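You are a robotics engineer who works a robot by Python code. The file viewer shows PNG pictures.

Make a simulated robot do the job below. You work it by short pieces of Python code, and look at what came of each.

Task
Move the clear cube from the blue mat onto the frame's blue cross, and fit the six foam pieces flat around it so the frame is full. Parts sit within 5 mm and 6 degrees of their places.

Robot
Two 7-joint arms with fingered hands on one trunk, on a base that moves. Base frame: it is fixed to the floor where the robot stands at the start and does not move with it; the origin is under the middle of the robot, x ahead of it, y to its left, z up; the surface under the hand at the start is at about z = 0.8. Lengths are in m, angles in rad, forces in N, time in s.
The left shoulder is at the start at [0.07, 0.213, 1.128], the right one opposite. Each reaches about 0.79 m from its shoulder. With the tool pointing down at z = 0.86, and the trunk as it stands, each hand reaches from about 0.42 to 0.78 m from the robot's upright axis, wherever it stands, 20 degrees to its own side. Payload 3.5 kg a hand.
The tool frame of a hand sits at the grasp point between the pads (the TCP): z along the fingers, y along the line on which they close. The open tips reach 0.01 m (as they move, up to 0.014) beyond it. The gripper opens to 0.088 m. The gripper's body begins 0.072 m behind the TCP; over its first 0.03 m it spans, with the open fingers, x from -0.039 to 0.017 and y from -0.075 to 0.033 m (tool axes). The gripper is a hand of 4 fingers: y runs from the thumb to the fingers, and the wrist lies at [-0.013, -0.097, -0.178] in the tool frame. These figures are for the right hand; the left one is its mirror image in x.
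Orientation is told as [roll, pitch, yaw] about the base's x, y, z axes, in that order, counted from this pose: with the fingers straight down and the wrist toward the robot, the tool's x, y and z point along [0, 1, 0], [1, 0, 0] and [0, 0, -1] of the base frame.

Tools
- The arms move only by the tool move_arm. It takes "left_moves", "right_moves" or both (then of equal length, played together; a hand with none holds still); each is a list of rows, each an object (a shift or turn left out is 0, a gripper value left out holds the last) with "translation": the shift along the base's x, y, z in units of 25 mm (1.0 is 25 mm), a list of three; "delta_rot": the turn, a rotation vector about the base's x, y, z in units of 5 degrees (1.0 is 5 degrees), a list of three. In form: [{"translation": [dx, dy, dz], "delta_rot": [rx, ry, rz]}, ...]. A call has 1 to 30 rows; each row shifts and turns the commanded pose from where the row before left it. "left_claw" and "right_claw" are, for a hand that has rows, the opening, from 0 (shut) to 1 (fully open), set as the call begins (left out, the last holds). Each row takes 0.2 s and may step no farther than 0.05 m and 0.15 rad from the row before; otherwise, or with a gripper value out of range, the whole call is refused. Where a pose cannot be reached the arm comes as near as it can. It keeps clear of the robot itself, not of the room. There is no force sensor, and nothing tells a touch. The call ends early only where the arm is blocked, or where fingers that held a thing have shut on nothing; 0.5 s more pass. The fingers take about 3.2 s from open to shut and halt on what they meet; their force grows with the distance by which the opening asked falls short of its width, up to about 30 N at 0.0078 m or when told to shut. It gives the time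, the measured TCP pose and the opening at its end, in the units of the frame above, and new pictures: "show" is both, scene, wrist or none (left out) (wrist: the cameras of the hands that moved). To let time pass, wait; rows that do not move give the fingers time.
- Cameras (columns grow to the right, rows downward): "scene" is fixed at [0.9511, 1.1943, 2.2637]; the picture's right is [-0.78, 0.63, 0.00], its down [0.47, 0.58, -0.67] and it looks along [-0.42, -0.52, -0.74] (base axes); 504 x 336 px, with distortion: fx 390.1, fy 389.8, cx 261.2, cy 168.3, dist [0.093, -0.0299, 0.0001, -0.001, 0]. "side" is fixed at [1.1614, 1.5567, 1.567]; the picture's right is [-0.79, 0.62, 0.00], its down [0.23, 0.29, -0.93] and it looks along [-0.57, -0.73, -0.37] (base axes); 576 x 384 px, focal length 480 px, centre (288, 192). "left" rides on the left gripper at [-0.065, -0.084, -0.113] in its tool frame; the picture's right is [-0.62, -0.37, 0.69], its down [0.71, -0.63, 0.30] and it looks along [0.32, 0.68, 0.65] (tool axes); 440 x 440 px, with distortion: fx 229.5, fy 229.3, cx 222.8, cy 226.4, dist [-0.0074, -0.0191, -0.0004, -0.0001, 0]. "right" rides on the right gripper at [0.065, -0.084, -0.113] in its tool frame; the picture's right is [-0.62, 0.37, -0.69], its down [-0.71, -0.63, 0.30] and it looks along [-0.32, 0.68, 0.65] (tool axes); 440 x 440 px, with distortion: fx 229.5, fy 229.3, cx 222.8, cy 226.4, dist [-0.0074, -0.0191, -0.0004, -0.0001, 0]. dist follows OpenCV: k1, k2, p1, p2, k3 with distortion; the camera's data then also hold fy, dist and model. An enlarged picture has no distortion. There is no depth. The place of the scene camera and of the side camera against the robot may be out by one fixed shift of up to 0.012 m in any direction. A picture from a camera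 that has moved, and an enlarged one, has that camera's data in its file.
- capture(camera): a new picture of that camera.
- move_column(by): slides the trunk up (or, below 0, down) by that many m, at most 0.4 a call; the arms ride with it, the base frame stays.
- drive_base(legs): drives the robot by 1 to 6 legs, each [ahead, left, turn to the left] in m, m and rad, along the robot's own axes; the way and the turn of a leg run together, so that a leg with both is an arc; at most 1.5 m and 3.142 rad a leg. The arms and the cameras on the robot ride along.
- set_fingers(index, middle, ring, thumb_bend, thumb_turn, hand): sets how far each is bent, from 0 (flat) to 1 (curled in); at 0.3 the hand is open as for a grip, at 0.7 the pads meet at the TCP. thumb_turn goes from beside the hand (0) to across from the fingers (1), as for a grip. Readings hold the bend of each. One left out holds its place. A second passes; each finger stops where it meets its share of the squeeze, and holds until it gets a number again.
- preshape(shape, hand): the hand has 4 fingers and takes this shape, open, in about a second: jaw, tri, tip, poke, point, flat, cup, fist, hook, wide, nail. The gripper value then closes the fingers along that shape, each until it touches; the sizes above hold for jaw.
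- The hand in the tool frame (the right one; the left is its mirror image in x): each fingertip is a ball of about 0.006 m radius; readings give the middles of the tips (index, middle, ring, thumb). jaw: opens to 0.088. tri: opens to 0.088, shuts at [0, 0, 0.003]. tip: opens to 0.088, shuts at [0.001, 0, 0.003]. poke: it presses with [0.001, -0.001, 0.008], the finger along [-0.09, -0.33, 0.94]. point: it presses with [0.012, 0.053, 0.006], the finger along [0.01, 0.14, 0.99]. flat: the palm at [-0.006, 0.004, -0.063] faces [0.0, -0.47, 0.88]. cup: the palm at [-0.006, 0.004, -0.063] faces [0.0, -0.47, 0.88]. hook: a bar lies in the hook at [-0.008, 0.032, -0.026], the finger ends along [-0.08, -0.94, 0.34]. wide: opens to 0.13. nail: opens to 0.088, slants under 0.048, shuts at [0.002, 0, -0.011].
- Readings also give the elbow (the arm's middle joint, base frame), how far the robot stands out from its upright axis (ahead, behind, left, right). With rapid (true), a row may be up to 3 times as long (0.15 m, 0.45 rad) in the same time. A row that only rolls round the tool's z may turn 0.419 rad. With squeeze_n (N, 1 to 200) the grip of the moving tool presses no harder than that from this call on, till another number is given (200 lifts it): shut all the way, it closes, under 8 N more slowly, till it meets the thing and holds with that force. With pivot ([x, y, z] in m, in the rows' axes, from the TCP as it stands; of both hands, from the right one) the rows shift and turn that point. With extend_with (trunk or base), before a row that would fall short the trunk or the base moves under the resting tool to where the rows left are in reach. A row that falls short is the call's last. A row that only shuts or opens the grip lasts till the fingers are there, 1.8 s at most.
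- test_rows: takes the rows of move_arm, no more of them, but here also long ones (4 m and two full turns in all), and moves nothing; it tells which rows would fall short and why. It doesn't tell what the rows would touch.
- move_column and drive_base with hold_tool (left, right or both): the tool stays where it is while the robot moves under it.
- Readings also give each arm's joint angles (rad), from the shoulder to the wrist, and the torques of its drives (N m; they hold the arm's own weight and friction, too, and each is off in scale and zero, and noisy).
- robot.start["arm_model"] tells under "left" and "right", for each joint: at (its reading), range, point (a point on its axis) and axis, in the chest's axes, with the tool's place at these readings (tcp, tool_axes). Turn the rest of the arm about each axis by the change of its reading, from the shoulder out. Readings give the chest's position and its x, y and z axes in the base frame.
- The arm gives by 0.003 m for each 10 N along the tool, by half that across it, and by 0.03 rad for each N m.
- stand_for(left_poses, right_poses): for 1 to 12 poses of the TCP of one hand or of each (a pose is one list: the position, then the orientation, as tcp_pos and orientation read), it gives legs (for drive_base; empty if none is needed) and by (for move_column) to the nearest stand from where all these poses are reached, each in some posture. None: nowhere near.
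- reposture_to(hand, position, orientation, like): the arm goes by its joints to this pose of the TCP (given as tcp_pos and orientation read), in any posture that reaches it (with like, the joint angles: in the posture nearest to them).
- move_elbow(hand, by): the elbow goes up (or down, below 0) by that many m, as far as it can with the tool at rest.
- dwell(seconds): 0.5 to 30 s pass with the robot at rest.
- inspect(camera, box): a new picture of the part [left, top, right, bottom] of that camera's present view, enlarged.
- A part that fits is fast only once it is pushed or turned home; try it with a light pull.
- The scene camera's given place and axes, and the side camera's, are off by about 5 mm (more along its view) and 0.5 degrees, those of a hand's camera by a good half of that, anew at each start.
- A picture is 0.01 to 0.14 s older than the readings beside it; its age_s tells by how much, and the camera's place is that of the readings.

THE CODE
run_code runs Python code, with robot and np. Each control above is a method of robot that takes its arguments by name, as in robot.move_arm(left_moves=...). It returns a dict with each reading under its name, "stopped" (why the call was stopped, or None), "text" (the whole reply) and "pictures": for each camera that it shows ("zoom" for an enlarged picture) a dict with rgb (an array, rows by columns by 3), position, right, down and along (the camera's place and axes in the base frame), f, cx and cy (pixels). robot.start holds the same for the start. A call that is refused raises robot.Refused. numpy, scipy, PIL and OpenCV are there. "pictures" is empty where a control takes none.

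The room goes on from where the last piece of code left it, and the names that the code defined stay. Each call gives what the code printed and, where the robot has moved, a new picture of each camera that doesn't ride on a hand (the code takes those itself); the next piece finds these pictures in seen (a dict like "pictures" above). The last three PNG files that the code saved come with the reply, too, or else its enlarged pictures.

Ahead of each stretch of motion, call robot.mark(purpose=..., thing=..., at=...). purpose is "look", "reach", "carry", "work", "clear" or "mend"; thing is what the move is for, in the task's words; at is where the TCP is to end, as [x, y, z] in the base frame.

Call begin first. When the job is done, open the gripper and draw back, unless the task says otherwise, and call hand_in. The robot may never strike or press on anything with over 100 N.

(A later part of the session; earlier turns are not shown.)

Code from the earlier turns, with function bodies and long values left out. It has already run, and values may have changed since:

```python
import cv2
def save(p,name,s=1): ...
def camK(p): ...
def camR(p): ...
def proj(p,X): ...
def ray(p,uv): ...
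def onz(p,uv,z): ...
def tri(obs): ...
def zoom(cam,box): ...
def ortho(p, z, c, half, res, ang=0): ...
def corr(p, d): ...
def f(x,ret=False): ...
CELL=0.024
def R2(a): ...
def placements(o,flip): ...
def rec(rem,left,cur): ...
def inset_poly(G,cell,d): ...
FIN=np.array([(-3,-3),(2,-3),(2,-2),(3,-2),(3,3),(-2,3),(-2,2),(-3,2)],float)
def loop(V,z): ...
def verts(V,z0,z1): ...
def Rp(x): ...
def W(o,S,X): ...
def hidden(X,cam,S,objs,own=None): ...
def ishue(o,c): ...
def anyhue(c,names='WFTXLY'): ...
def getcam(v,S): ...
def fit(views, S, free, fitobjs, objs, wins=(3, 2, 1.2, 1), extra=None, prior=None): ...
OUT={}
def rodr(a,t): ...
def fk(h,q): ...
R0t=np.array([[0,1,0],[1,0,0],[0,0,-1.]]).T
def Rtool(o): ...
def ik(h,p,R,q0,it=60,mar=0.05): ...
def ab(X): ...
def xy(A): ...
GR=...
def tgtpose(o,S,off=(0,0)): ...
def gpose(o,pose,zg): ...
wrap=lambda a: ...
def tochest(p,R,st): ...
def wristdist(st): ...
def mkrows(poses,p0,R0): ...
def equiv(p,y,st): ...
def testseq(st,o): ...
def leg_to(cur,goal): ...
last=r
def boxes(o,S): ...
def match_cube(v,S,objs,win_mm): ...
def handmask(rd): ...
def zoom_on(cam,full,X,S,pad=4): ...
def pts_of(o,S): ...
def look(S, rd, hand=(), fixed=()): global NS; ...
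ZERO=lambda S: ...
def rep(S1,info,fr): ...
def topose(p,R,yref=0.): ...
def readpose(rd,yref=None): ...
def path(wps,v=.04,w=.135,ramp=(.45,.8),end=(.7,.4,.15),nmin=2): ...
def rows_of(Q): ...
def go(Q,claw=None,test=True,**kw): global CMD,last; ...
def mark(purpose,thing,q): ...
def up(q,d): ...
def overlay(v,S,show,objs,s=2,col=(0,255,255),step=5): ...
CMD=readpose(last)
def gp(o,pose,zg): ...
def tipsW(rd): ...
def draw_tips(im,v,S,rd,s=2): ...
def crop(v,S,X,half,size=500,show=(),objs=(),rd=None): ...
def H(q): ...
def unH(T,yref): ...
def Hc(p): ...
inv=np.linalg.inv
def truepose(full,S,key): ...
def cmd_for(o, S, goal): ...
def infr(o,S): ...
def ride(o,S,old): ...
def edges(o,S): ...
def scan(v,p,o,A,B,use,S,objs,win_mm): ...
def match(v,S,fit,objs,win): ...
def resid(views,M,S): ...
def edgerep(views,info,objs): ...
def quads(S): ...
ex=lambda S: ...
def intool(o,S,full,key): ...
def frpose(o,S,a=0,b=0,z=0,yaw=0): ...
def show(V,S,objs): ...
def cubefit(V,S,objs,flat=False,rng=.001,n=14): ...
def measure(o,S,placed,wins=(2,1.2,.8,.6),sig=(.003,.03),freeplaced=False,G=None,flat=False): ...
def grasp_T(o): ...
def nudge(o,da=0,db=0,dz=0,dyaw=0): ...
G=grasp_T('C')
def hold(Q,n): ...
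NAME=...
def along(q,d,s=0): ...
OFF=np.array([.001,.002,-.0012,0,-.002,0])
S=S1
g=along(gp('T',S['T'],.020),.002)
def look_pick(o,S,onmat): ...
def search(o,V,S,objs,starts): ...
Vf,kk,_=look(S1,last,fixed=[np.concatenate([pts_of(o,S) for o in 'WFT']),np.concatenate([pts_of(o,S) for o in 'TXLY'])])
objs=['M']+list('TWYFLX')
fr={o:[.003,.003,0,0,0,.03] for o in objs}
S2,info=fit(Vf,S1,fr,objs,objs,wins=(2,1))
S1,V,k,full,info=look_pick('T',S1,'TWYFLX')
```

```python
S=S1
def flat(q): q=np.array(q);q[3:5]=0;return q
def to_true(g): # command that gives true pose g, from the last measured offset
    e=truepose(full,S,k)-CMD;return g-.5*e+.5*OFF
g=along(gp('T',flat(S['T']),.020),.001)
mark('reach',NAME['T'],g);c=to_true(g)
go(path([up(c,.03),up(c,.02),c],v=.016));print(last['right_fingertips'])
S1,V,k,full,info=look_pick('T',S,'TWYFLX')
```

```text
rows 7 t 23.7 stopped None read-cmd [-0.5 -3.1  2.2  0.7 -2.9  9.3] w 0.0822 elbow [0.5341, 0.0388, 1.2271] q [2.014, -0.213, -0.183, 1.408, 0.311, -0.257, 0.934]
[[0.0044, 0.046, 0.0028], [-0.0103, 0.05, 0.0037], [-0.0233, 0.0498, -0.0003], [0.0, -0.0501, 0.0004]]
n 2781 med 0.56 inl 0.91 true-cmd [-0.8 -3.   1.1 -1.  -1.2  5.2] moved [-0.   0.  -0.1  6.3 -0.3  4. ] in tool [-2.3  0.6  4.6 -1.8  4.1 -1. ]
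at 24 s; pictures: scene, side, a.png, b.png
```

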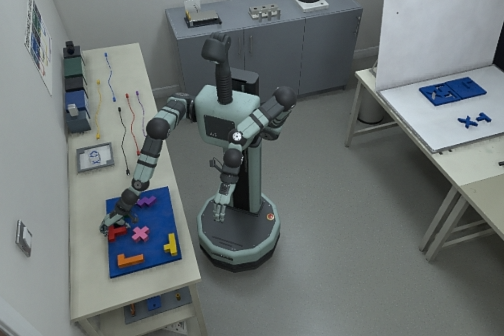

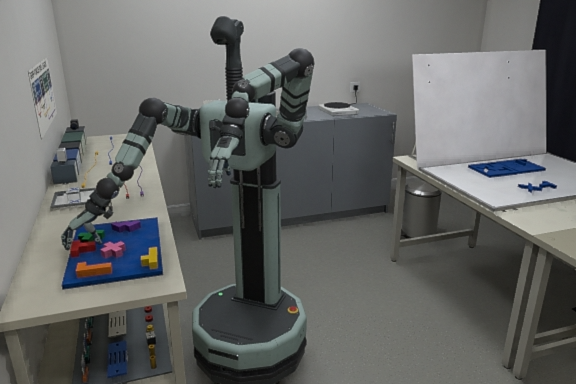

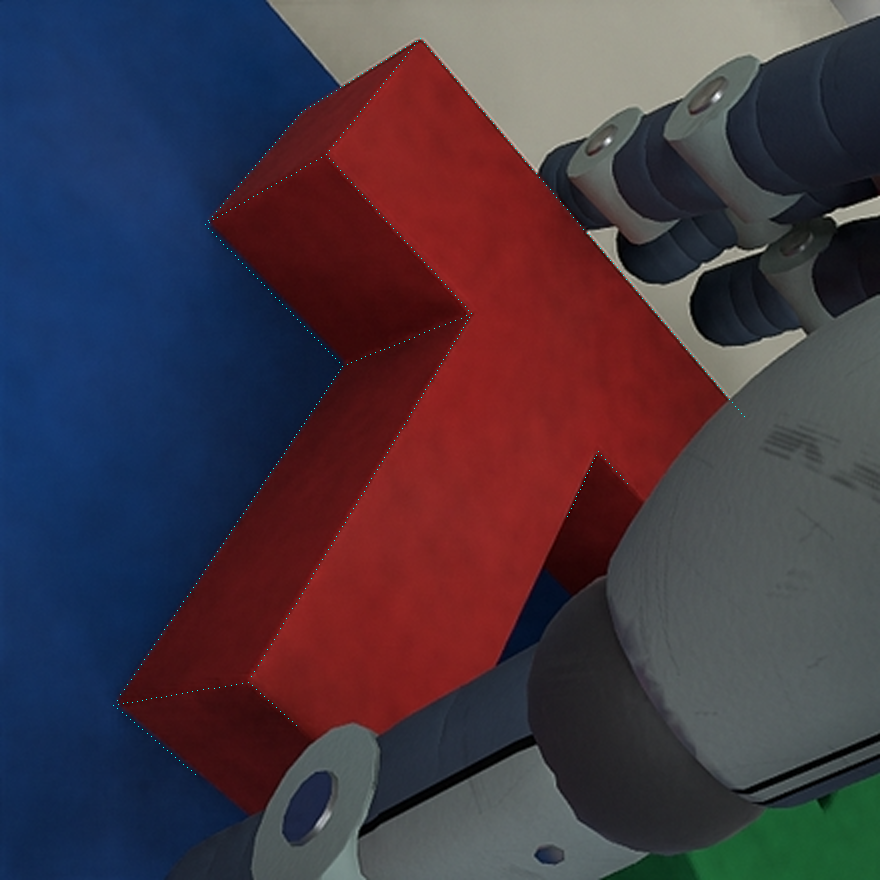

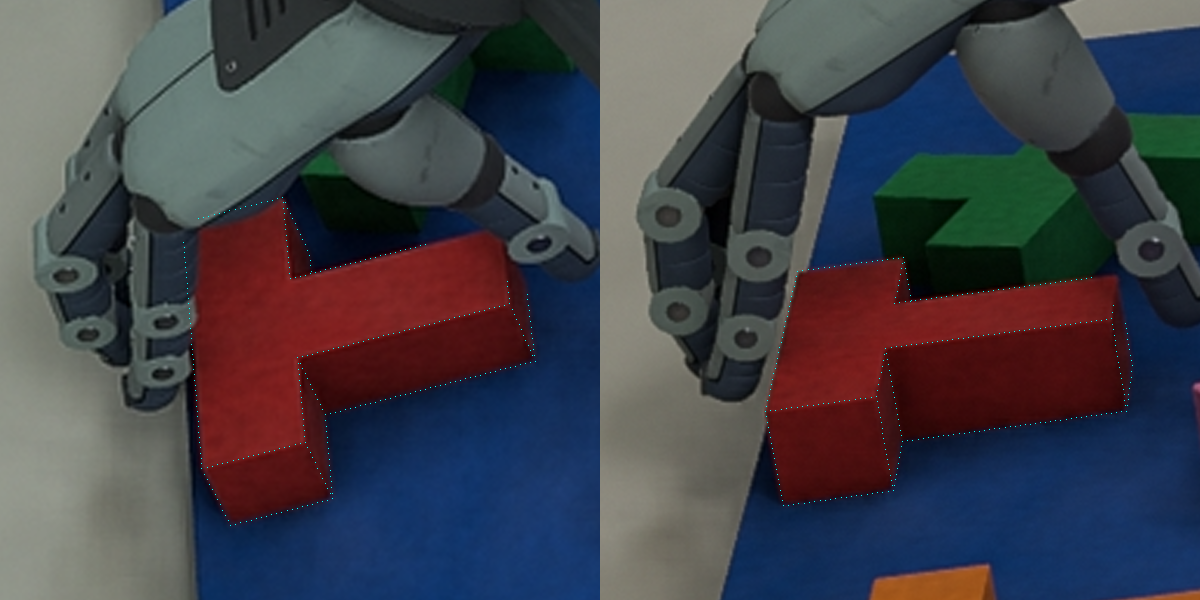

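```python
S=S1
go(np.array([CMD]),claw=0,squeeze_n=6,test=False);print(last['right_fingertips'])
S1,V,k,full,info=look_pick('T',S,'TWYFLX')
```

```text
rows 1 t 25.2 stopped None read-cmd [-0.4 -3.   2.3  0.7 -2.9  9.3] w 0.0712 elbow [0.5314, 0.0397, 1.2255] q [2.014, -0.215, -0.183, 1.408, 0.311, -0.257, 0.934]
[[0.0055, 0.0432, 0.0035], [-0.0098, 0.0401, 0.0032], [-0.0228, 0.0396, 0.0004], [0.0012, -0.0393, 0.0039]]
n 2708 med 0.56 inl 0.91 true-cmd [-0.7 -2.9  1.2 -0.9 -1.5  5.3] moved [  1.4  -0.5   0.4   4.4  -1.2 -23. ] in tool [ -0.8   0.6   4.9   2.5   4.8 -24.1]
at 25 s; pictures: scene, side, a.png, b.png
```

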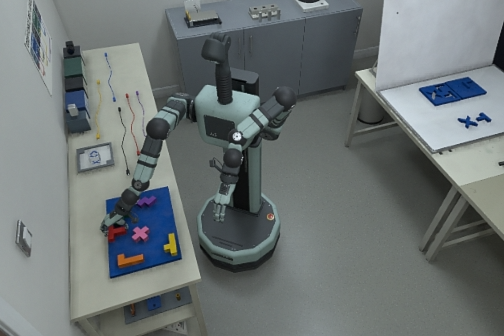

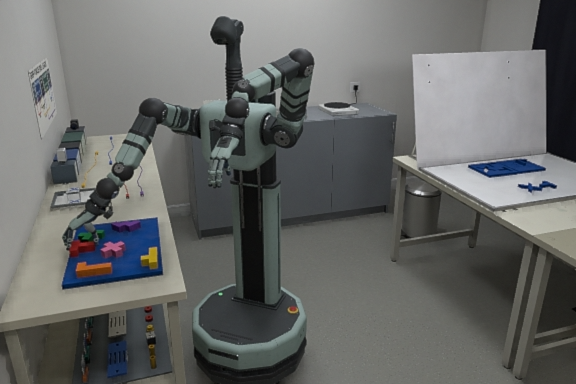

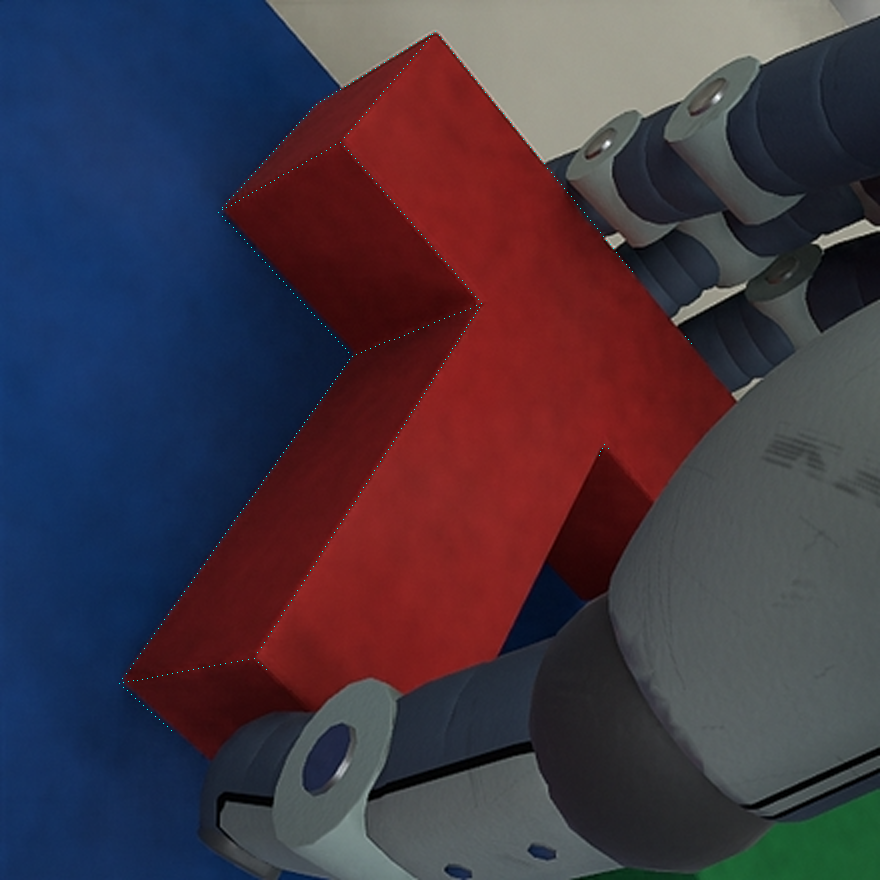

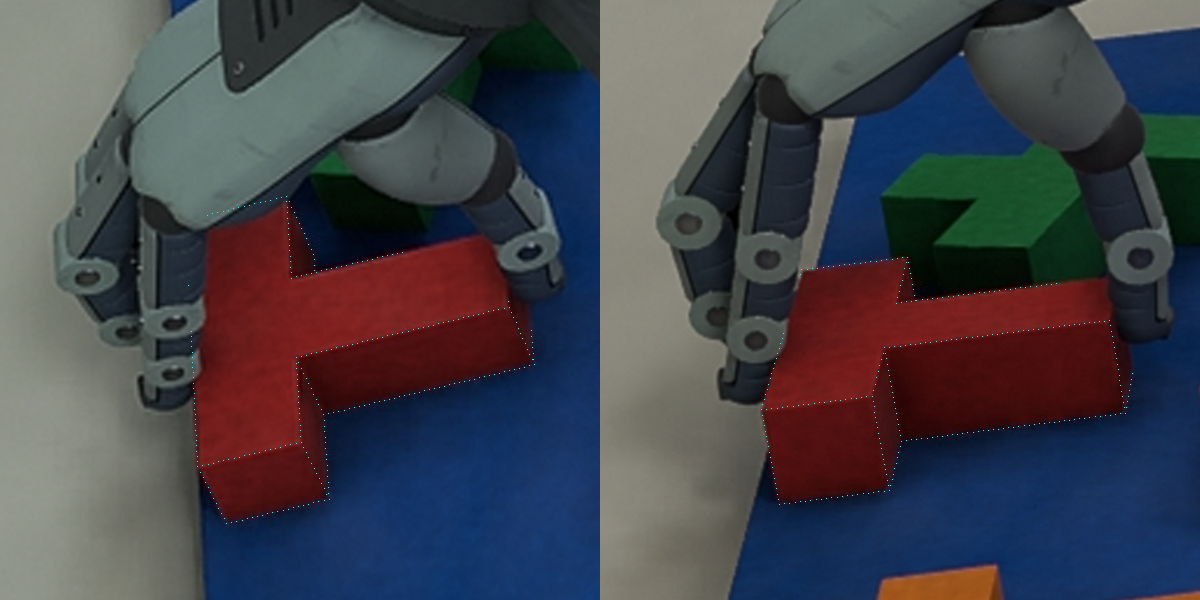

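```python
S=S1
def surf(o,S):
    E=edges(o,S);return np.concatenate([A+(B-A)*np.linspace(0,1,int(np.linalg.norm(B-A)/.002)+2)[:,None] for A,B in E])
def boxdist(X,o,S):
    A=(X-S[o][:3])@Rp(S[o]);d=np.full(len(X),9.)
    for lo,hi in boxes(o,S):
        q=np.maximum(np.array(lo)-A,A-np.array(hi));d=np.minimum(d,np.linalg.norm(np.maximum(q,0),axis=1)+np.minimum(q.max(1),0))
    return d
def handpts(tips):
    tips=np.array(tips);P=[];R=[]
    tb=np.array([-.002,-.02,-.07])
    for t in np.linspace(0,1,12): P.append(tips[3]+(tb-tips[3])*t+[0,-.008*np.sin(np.pi*t),0]);R.append(.007+.006*max(0,t-.4)/.6)
    for tp,x in zip(tips[:3],(.008,-.011,-.03)):
        for t in np.linspace(0,1,12): P.append(tp+(np.array([x,.024,-.07])-tp)*t+[0,.016*np.sin(np.pi*t),0]);R.append(.0065+.003*t)
    return np.array(P)@R0t.T,np.array(R)
def clearance(Q,o,G,S,others,tips=None):
    Q=np.r_[[CMD],Q];Q=np.concatenate([a+(b-a)*np.linspace(0,1,4)[1:,None] for a,b in zip(Q[:-1],Q[1:])])
    hp,hr=handpts(last['right_fingertips'] if tips is None else tips);out={}
    sp=surf(o,S)@G[:3,:3].T+G[:3,3] if o else None
    for p in others:
        a=min((boxdist(hp@Rp(q).T+q[:3],p,S)-hr).min() for q in Q)
        b=min(boxdist(sp@Rp(q).T+q[:3],p,S).min() for q in Q) if o else 9
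        if min(a,b)<.03: out[p]=(round(a*1e3,1),round(min(b,.999)*1e3,1))
    print('clearance (hand, piece) mm',{k:(float(a),float(b)) for k,(a,b) in out.items()});return min([min(v) for v in out.values()]+[30])
def hand_for(goal,G,yref): return unH(H(goal)@inv(G),yref)
o='T';G=grasp_T(o);yr=S['Fr'][5]+np.radians(GR[o][1])
hf=lambda a,b,z: hand_for(frpose(o,S,a,b,z),G,yr)+OFF
Q=path([up(CMD,.05),up(CMD,.085),hf(.016,.06,.085),hf(.010,.012,.055),hf(.006,.006,.02)])
assert clearance(Q,o,G,S,['Fr','C']+list('WYFLX'))>2.5
mark('carry',NAME[o],hf(0,0,0))
go(Q);print(last['right_fingertips'])
S[o]=unH(H(CMD-OFF)@G,S['Fr'][5])
S1,V,k,full,info=measure(o,S,'C',G=G,freeplaced=True);show(V,S1,['Fr','C',o])
```

```text
clearance (hand, piece) mm {'Fr': (19.8, 10.0), 'C': (11.5, 6.7), 'F': (32.4, 9.4), 'X': (22.0, 28.7)}
rows 19 t 30.2 stopped None read-cmd [-0.8 -1.1  2.6 -0.6 -0.4  3.2] w 0.0673 elbow [0.5248, -0.3738, 1.138] q [2.276, 1.377, -0.436, 0.716, -0.888, -1.164, -1.264]
[[0.0055, 0.0432, 0.0035], [-0.0097, 0.0405, 0.0029], [-0.0228, 0.0396, 0.0004], [0.0, -0.0391, 0.0025]]
n 2779 med 0.36 inl 0.95 true-cmd [-0.9  1.7  2.1 -5.1  1.8  2.6]
T in frame [  4.42   8.32  21.92 -18.39   2.73   0.89] n 559 inl 0.87
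C in frame [0.47 0.85 0.   0.   0.   4.22] n 1194 inl 0.92
in tool [ -1.5   0.9   6.1   7.5  18.3 -25.8]
at 30 s; pictures: scene, side, a.png, b.png
```

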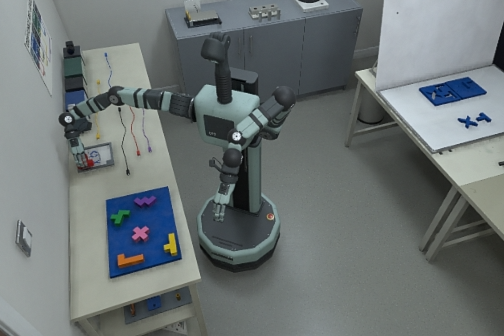

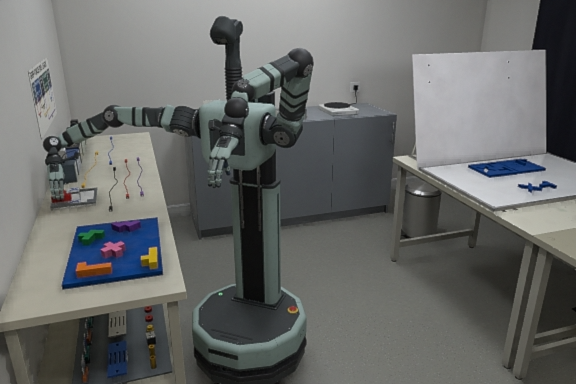

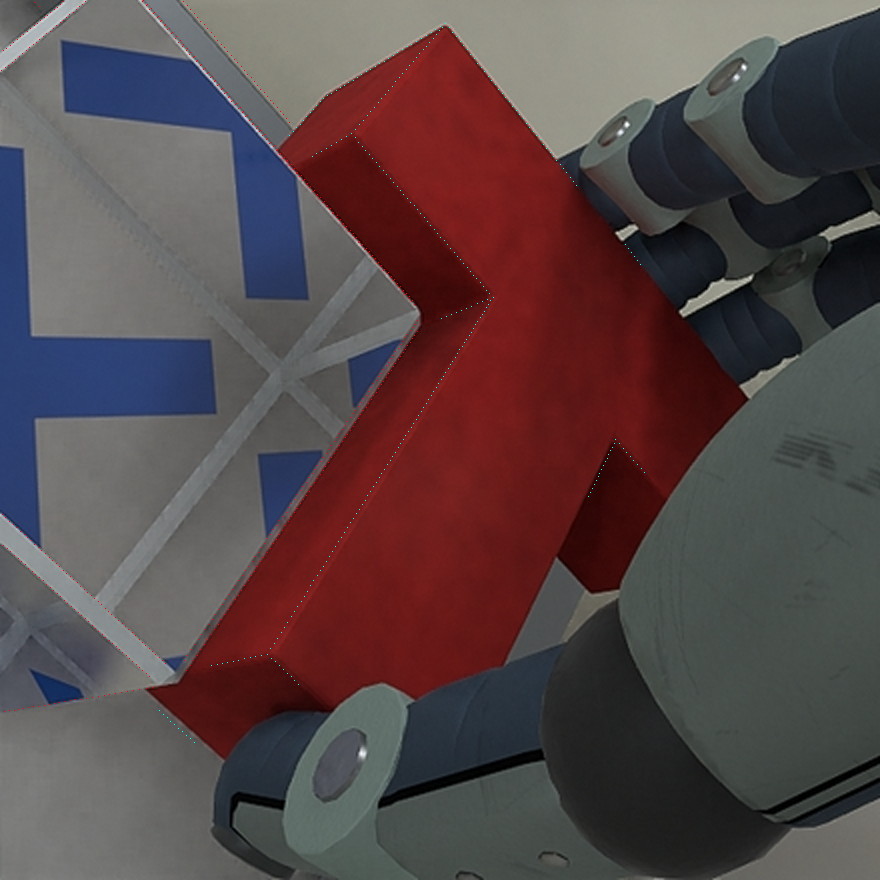

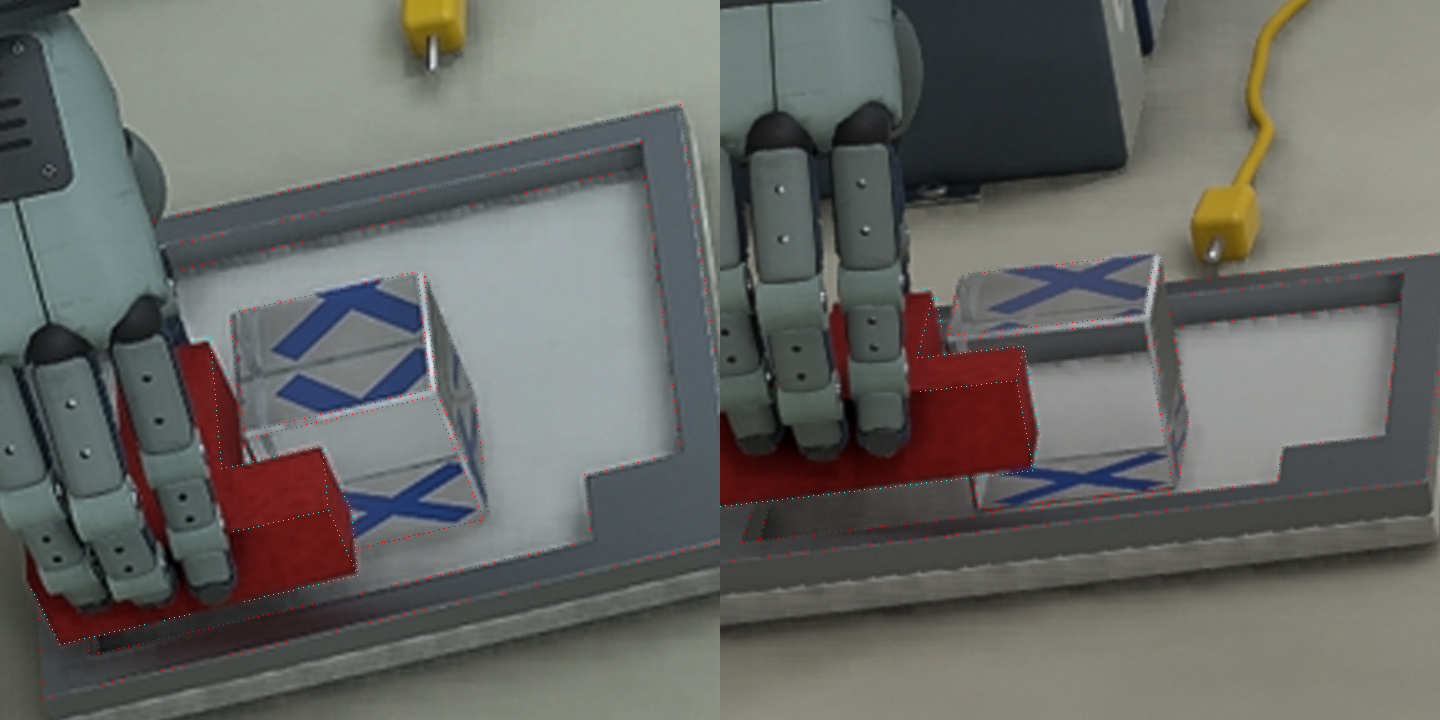

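```python
S=S1
def step(o,placed,a,b,z,yaw=0,v=.006,tilt=True,nh=1,freeplaced=True,**kw):
    global S,V,k,full,info
    G=grasp_T(o);goal=frpose(o,S,a*1e-3,b*1e-3,z*1e-3,yaw*1e-3)
    if not tilt: goal[3:5]=S[o][3:5]
    go(hold(path([cmd_for(o,S,goal)],v=v,ramp=(.7,),end=(.6,.25)),nh),**kw)
    S[o]=goal
    S,V,k,full,info=measure(o,S,placed,G=G,freeplaced=freeplaced,sig=(.0015,.02),wins=(1.5,1,.7,.5));gaps(o,S,placed);show(V,S,['Fr',o]+list(placed))
def poly2(o,S,z=0):
    Vv=np.array([(-1,-1),(1,-1),(1,1),(-1,1)])*.0235 if o=='C' else inset_poly(OUT[o],CELL,.0005)
    return ((W(o,S,np.c_[Vv,np.full(len(Vv),z)])-S['Fr'][:3])@Rp(S['Fr']))[:,:2]
def sd2(X,Pg): return -np.array([cv2.pointPolygonTest((Pg*1e3).astype('f4'),(float(x),float(y)),True) for x,y in X*1e3])
def dens(Pg): return np.concatenate([A+(B-A)*np.linspace(0,1,int(np.linalg.norm(B-A)/.001)+2)[:,None] for A,B in zip(Pg,np.roll(Pg,-1,0))])
def gaps(o,S,placed):
    X=dens(poly2(o,S));out={'Fr':(-sd2(X,inset_poly(FIN,CELL,-.0005))).min()}
    for p in placed: out[p]=sd2(X,poly2(p,S)).min()
    print('gaps',{p:round(float(x),2) for p,x in out.items() if x<8})
step('T','C',.3,.4,10.5)
```

```text
rows 5 t 31.3 stopped None read-cmd [-0.8 -2.4  2.1 -5.2  2.4  3.1] w 0.0675 elbow [0.5178, -0.3808, 1.1315] q [2.246, 1.419, -0.372, 0.71, -0.82, -1.187, -1.349]
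n 2659 med 0.42 inl 0.94 true-cmd [-0.5 -0.3  1.6 -6.7  2.8  2.9]
T in frame [ 1.23 -1.28 10.05 -3.08 14.91  3.37] n 282 inl 0.89
C in frame [0.4  0.14 0.   0.   0.   2.54] n 1354 inl 0.86
in tool [ -1.4   0.7   6.2  22.   19.1 -22.8]
gaps {'Fr': -0.22, 'C': -0.54}
at 31 s; pictures: scene, side, a.png, b.png
```

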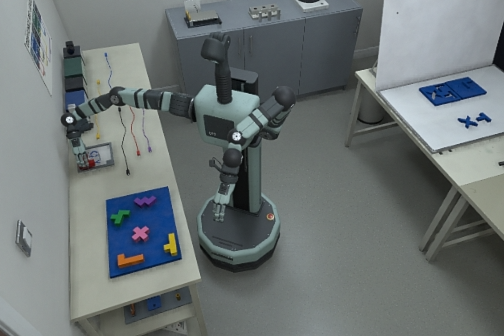

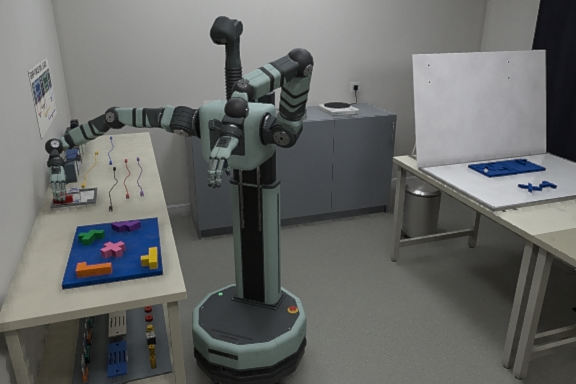

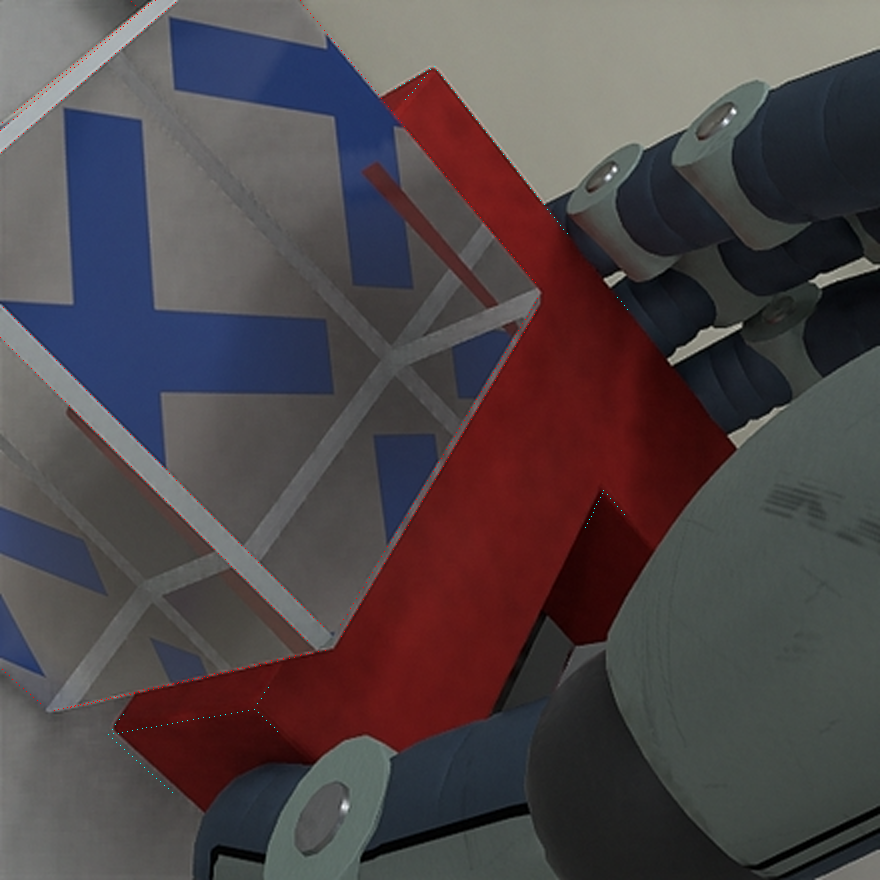

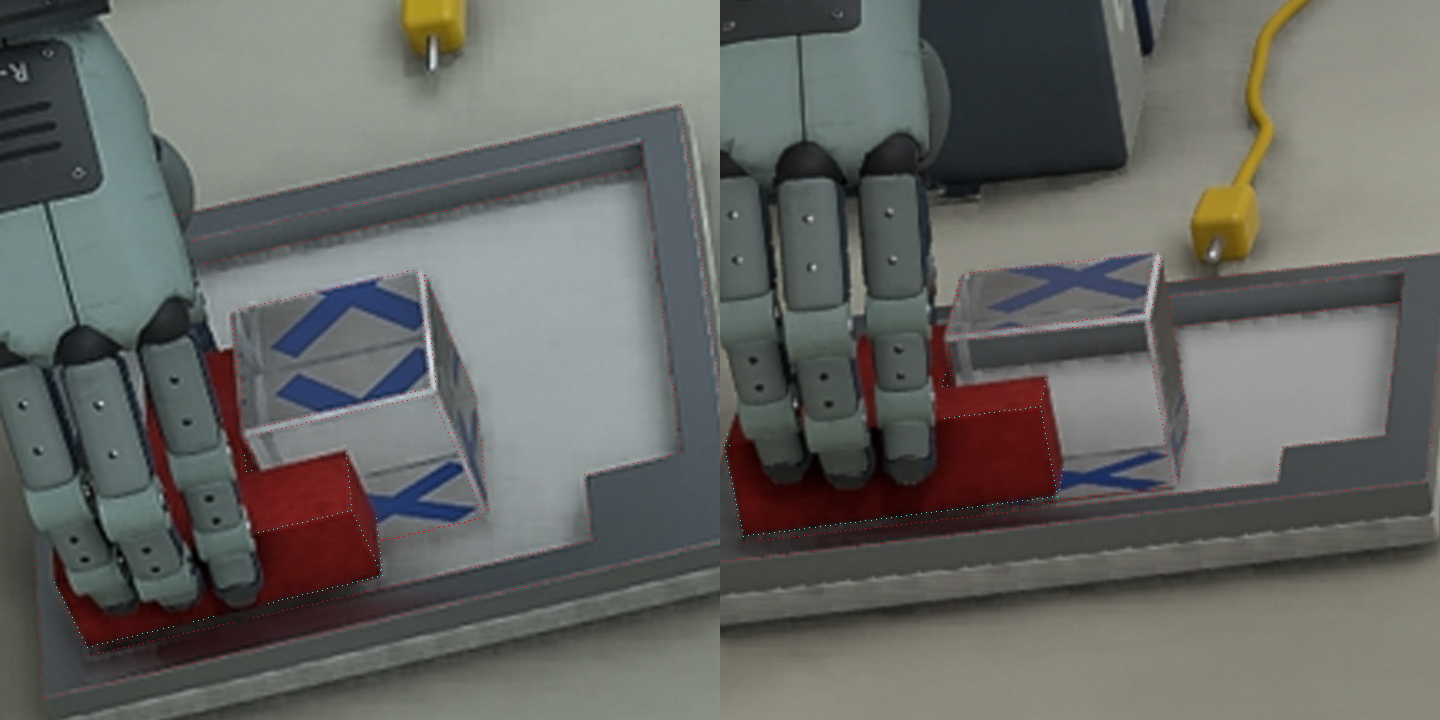

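```python
step('T','C',-.1,-.6,9.2,tilt=False)
```

```text
rows 3 t 32.2 stopped None read-cmd [-1.3 -2.3  1.4  2.4 -0.1  2.4] w 0.0697 elbow [0.5178, -0.3808, 1.1315] q [2.248, 1.419, -0.38, 0.717, -0.833, -1.175, -1.339]
n 2491 med 0.31 inl 0.94 true-cmd [-0.2 -0.3  1.   1.8  1.3  0.5]
T in frame [ 0.51  0.08  8.2  -7.91 19.48  3.41] n 206 inl 0.86
C in frame [ 0.44 -0.17  0.    0.    0.    2.46] n 1278 inl 0.90
in tool [ -0.8   0.2   5.8  25.4  32.5 -17.2]
gaps {'Fr': 0.51, 'C': 1.13}
at 32 s; pictures: scene, side, a.png, b.png
```

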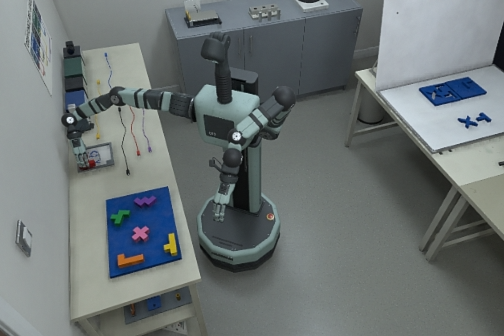

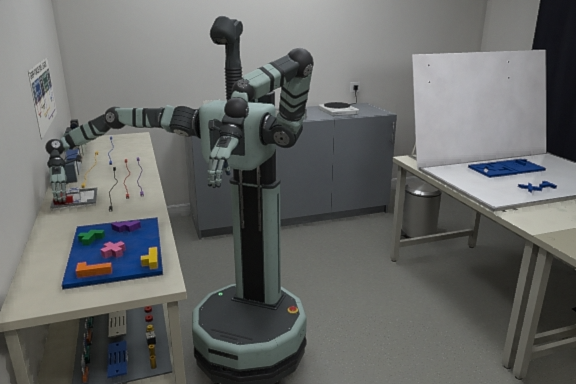

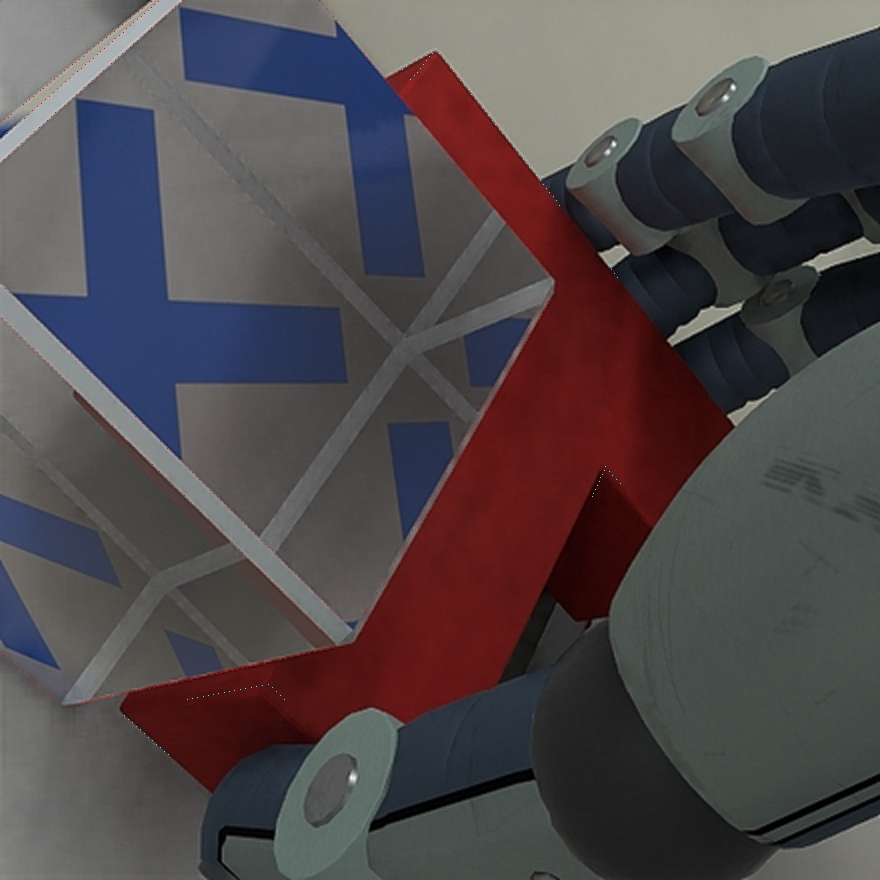

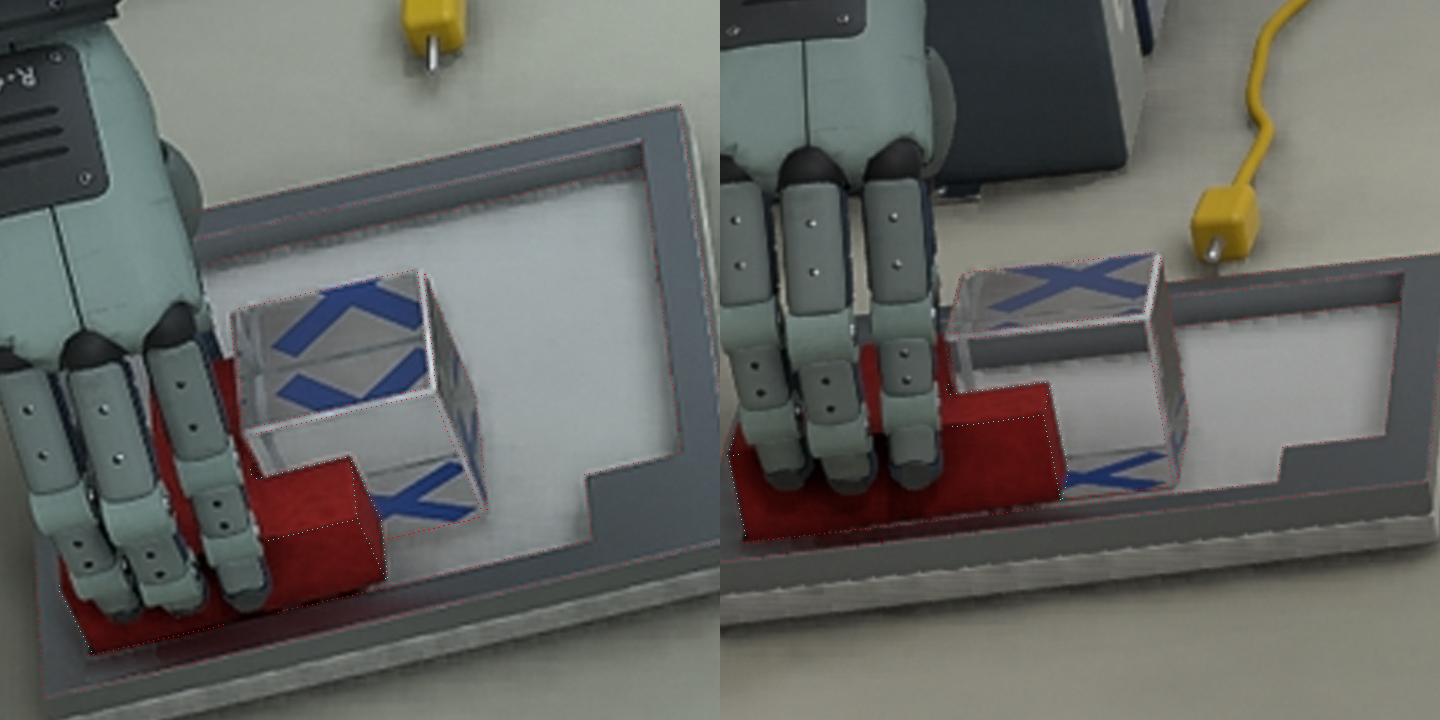

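```python
print(last['right_fingertips'])
step('T','C',.4,.2,0.2,v=.004);print(last['right_fingertips'])
```

```text
[[0.0049, 0.0438, 0.0043], [-0.0097, 0.0405, 0.0029], [-0.0234, 0.0405, 0.0012], [0.0001, -0.0393, 0.0034]]
rows 5 t 33.2 stopped None read-cmd [-0.8 -2.8  2.9  2.6  4.8  4.4] w 0.0698 elbow [0.5194, -0.3786, 1.1274] q [2.232, 1.421, -0.387, 0.735, -0.843, -1.134, -1.356]
n 2632 med 0.27 inl 0.98 true-cmd [-0.6  0.5  1.9  0.1  5.2  3.4]
T in frame [ 0.32  1.37  0.09 23.32 -6.29  7.19] n 157 inl 0.96
C in frame [ 0.45 -0.19  0.    0.    0.    1.19] n 1395 inl 0.96
in tool [ -0.8  -0.2   4.6  15.7   6.3 -13. ]
gaps {'Fr': -0.62, 'C': 0.9}
[[0.0049, 0.0438, 0.0043], [-0.0097, 0.0405, 0.0029], [-0.0234, 0.0405, 0.0012], [-0.001, -0.0388, 0.0026]]
at 33 s; pictures: scene, side, a.png, b.png
```

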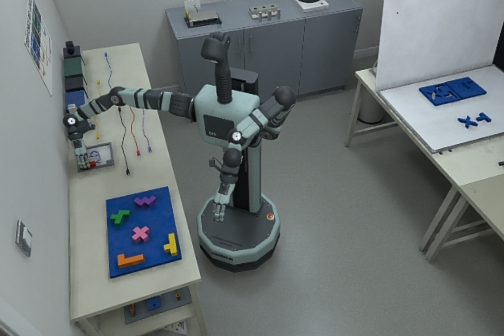

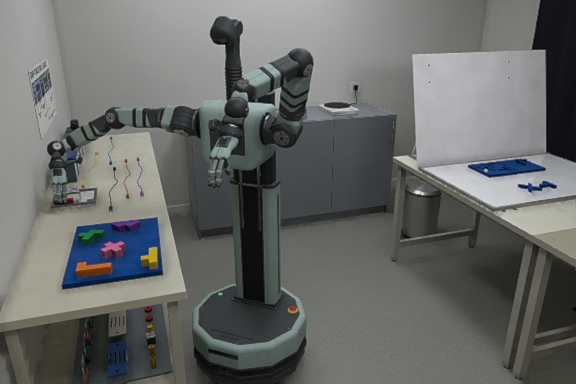

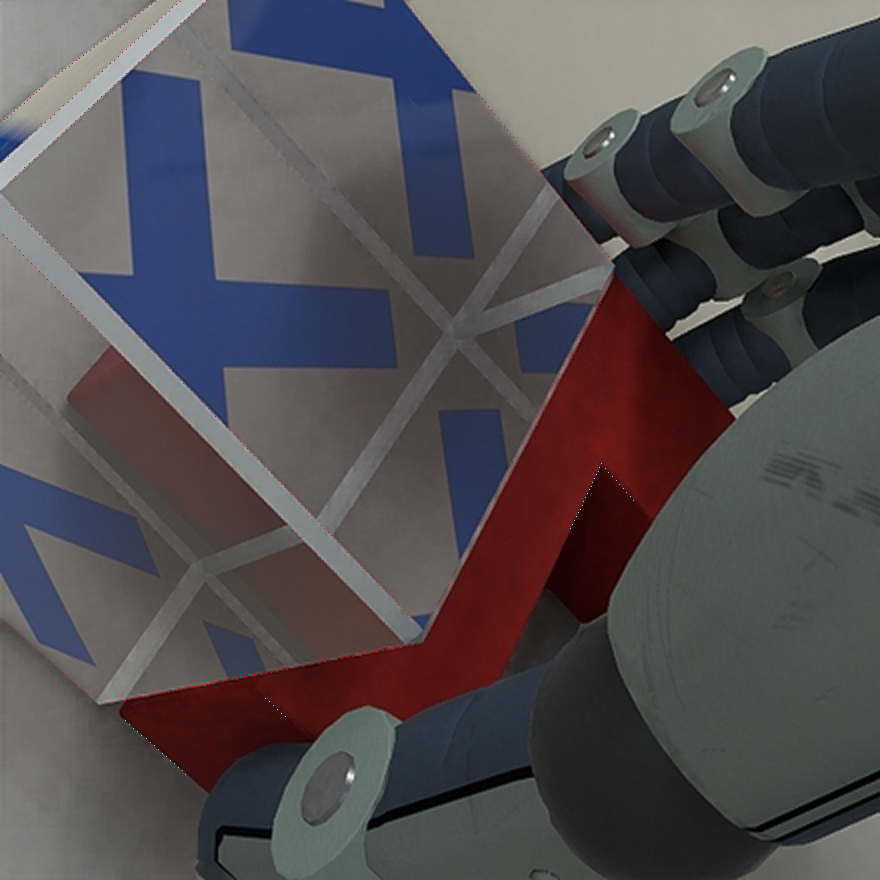

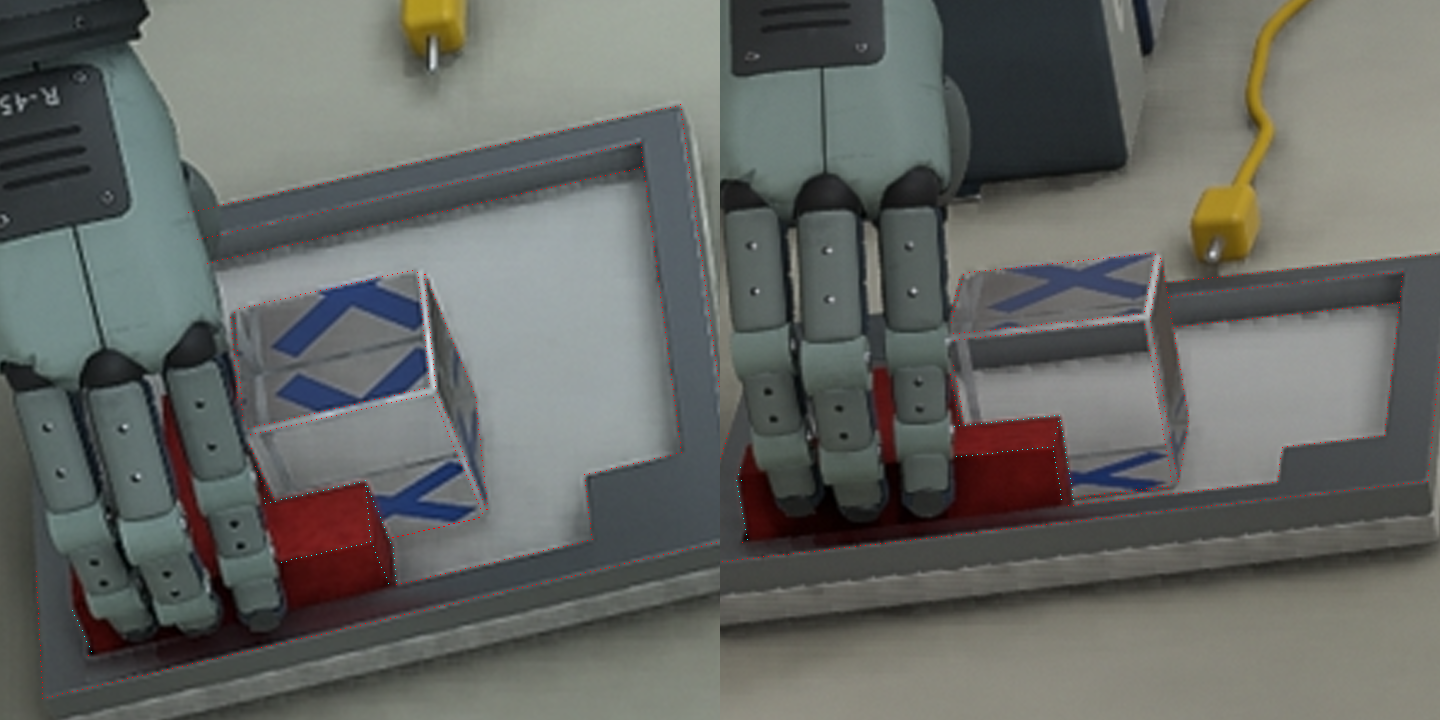

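```python
mark('clear',NAME['T'],up(CMD,.06))
go(np.array([CMD]),claw=.98,test=False);print(last['right_fingertips'])
GR['W']=((-.0365,.048),90,.047)
o='W';g=along(gp(o,S[o],.020),.002)
Q=path([up(CMD,.04),up(CMD,.11),up(g+OFF,.10),up(g+OFF,.022)])
assert clearance(Q,None,None,S,['Fr','C']+list('WYFLX'))>0
mark('reach',NAME[o],g)
n=int(np.argmax(Q[:,2]>CMD[2]+.03))+1;print(n,len(Q))
print(robot.test_rows(right_moves=rows_of(Q))['text'])
```

```text
rows 1 t 34.8 stopped None read-cmd [-1.7 -1.5  2.4  2.6  4.8  4.4] w 0.0831 elbow [0.5194, -0.3786, 1.1274] q [2.231, 1.422, -0.386, 0.737, -0.841, -1.134, -1.358]
[[0.006, 0.0496, 0.0036], [-0.0102, 0.0493, 0.0042], [-0.0231, 0.0489, -0.0005], [-0.001, -0.0486, 0.0021]]
clearance (hand, piece) mm {'Fr': (6.2, 999.0), 'C': (9.5, 999.0), 'W': (11.6, 999.0), 'F': (14.1, 999.0)}
2 16
every row is in reach
right fingertips at the last pose, as now bent (base frame): [[0.717, 0.021, 0.858], [0.721, 0.005, 0.857], [0.725, -0.007, 0.861], [0.624, -0.011, 0.859]]
at 35 s; pictures: scene, side
```

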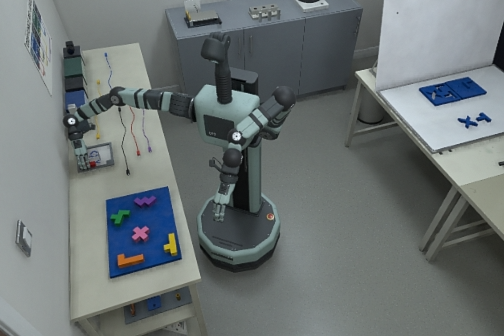

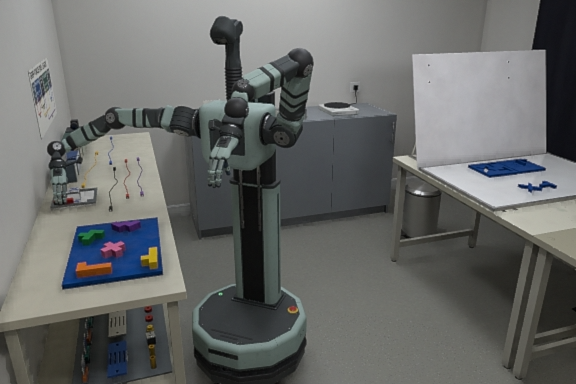

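```python
go(Q,claw=.76,test=False);print(last['right_fingertips'])
S1,V,k,full,info=look_pick('W',S,'WYFLX')
def check_frame(S,placed,name='c.png'):
    Vf,kk,_=look(S,last,fixed=['Fr']);objs=['Fr']+list(placed);T=dict(S)
    for p in placed: T[p]=flat(S[p]);T[p][2]=S['Fr'][2]
    ps=[p for p in placed if p!='C']
    T,inf=fit(Vf,T,{p:[.002,.002,0,0,0,.03] for p in ps},ps,objs,wins=(2.5,1.5,1))
    U,inf=fit(Vf,T,{p:[.002,.002,.002,.03,.03,.03] for p in ps},ps,objs,wins=(1.5,1))
    for p in ps: print(p,'flat',(infr(p,T)*1e3).round(2)[[0,1,5]],'free',(infr(p,U)*1e3).round(1))
    save(np.hstack([crop(v,T,S['Fr'][:3]+[0,0,.02],.1,720,objs,objs) for v in Vf]),name)
    return T
S1=check_frame(S1,'CT')
```

```text
rows 16 t 39.5 stopped None read-cmd [ 0.2 -3.1  2.9  3.7 -0.1  1. ] w 0.0687 elbow [0.4894, 0.0053, 1.3164] q [2.374, -0.197, -0.269, 2.321, -0.155, 0.546, 0.293]
[[0.005, 0.0396, 0.0027], [-0.0098, 0.0398, 0.0037], [-0.0232, 0.04, -0.0002], [-0.0004, -0.0403, 0.0035]]
n 3186 med 0.57 inl 0.89 true-cmd [-0.2 -3.   2.   3.3  0.4 -2.2] moved [-0.1  0.2  0.  -2.5 -2.6 -3. ] in tool [ -2.6   1.3 -18.7  -5.9   0.6  -0.7]
T flat [ 0.12  1.65 -2.8 ] free [ 0.2  1.3 -0.3  1.3  0.7 -2.8]
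at 40 s; pictures: scene, side, a.png, b.png, c.png
```

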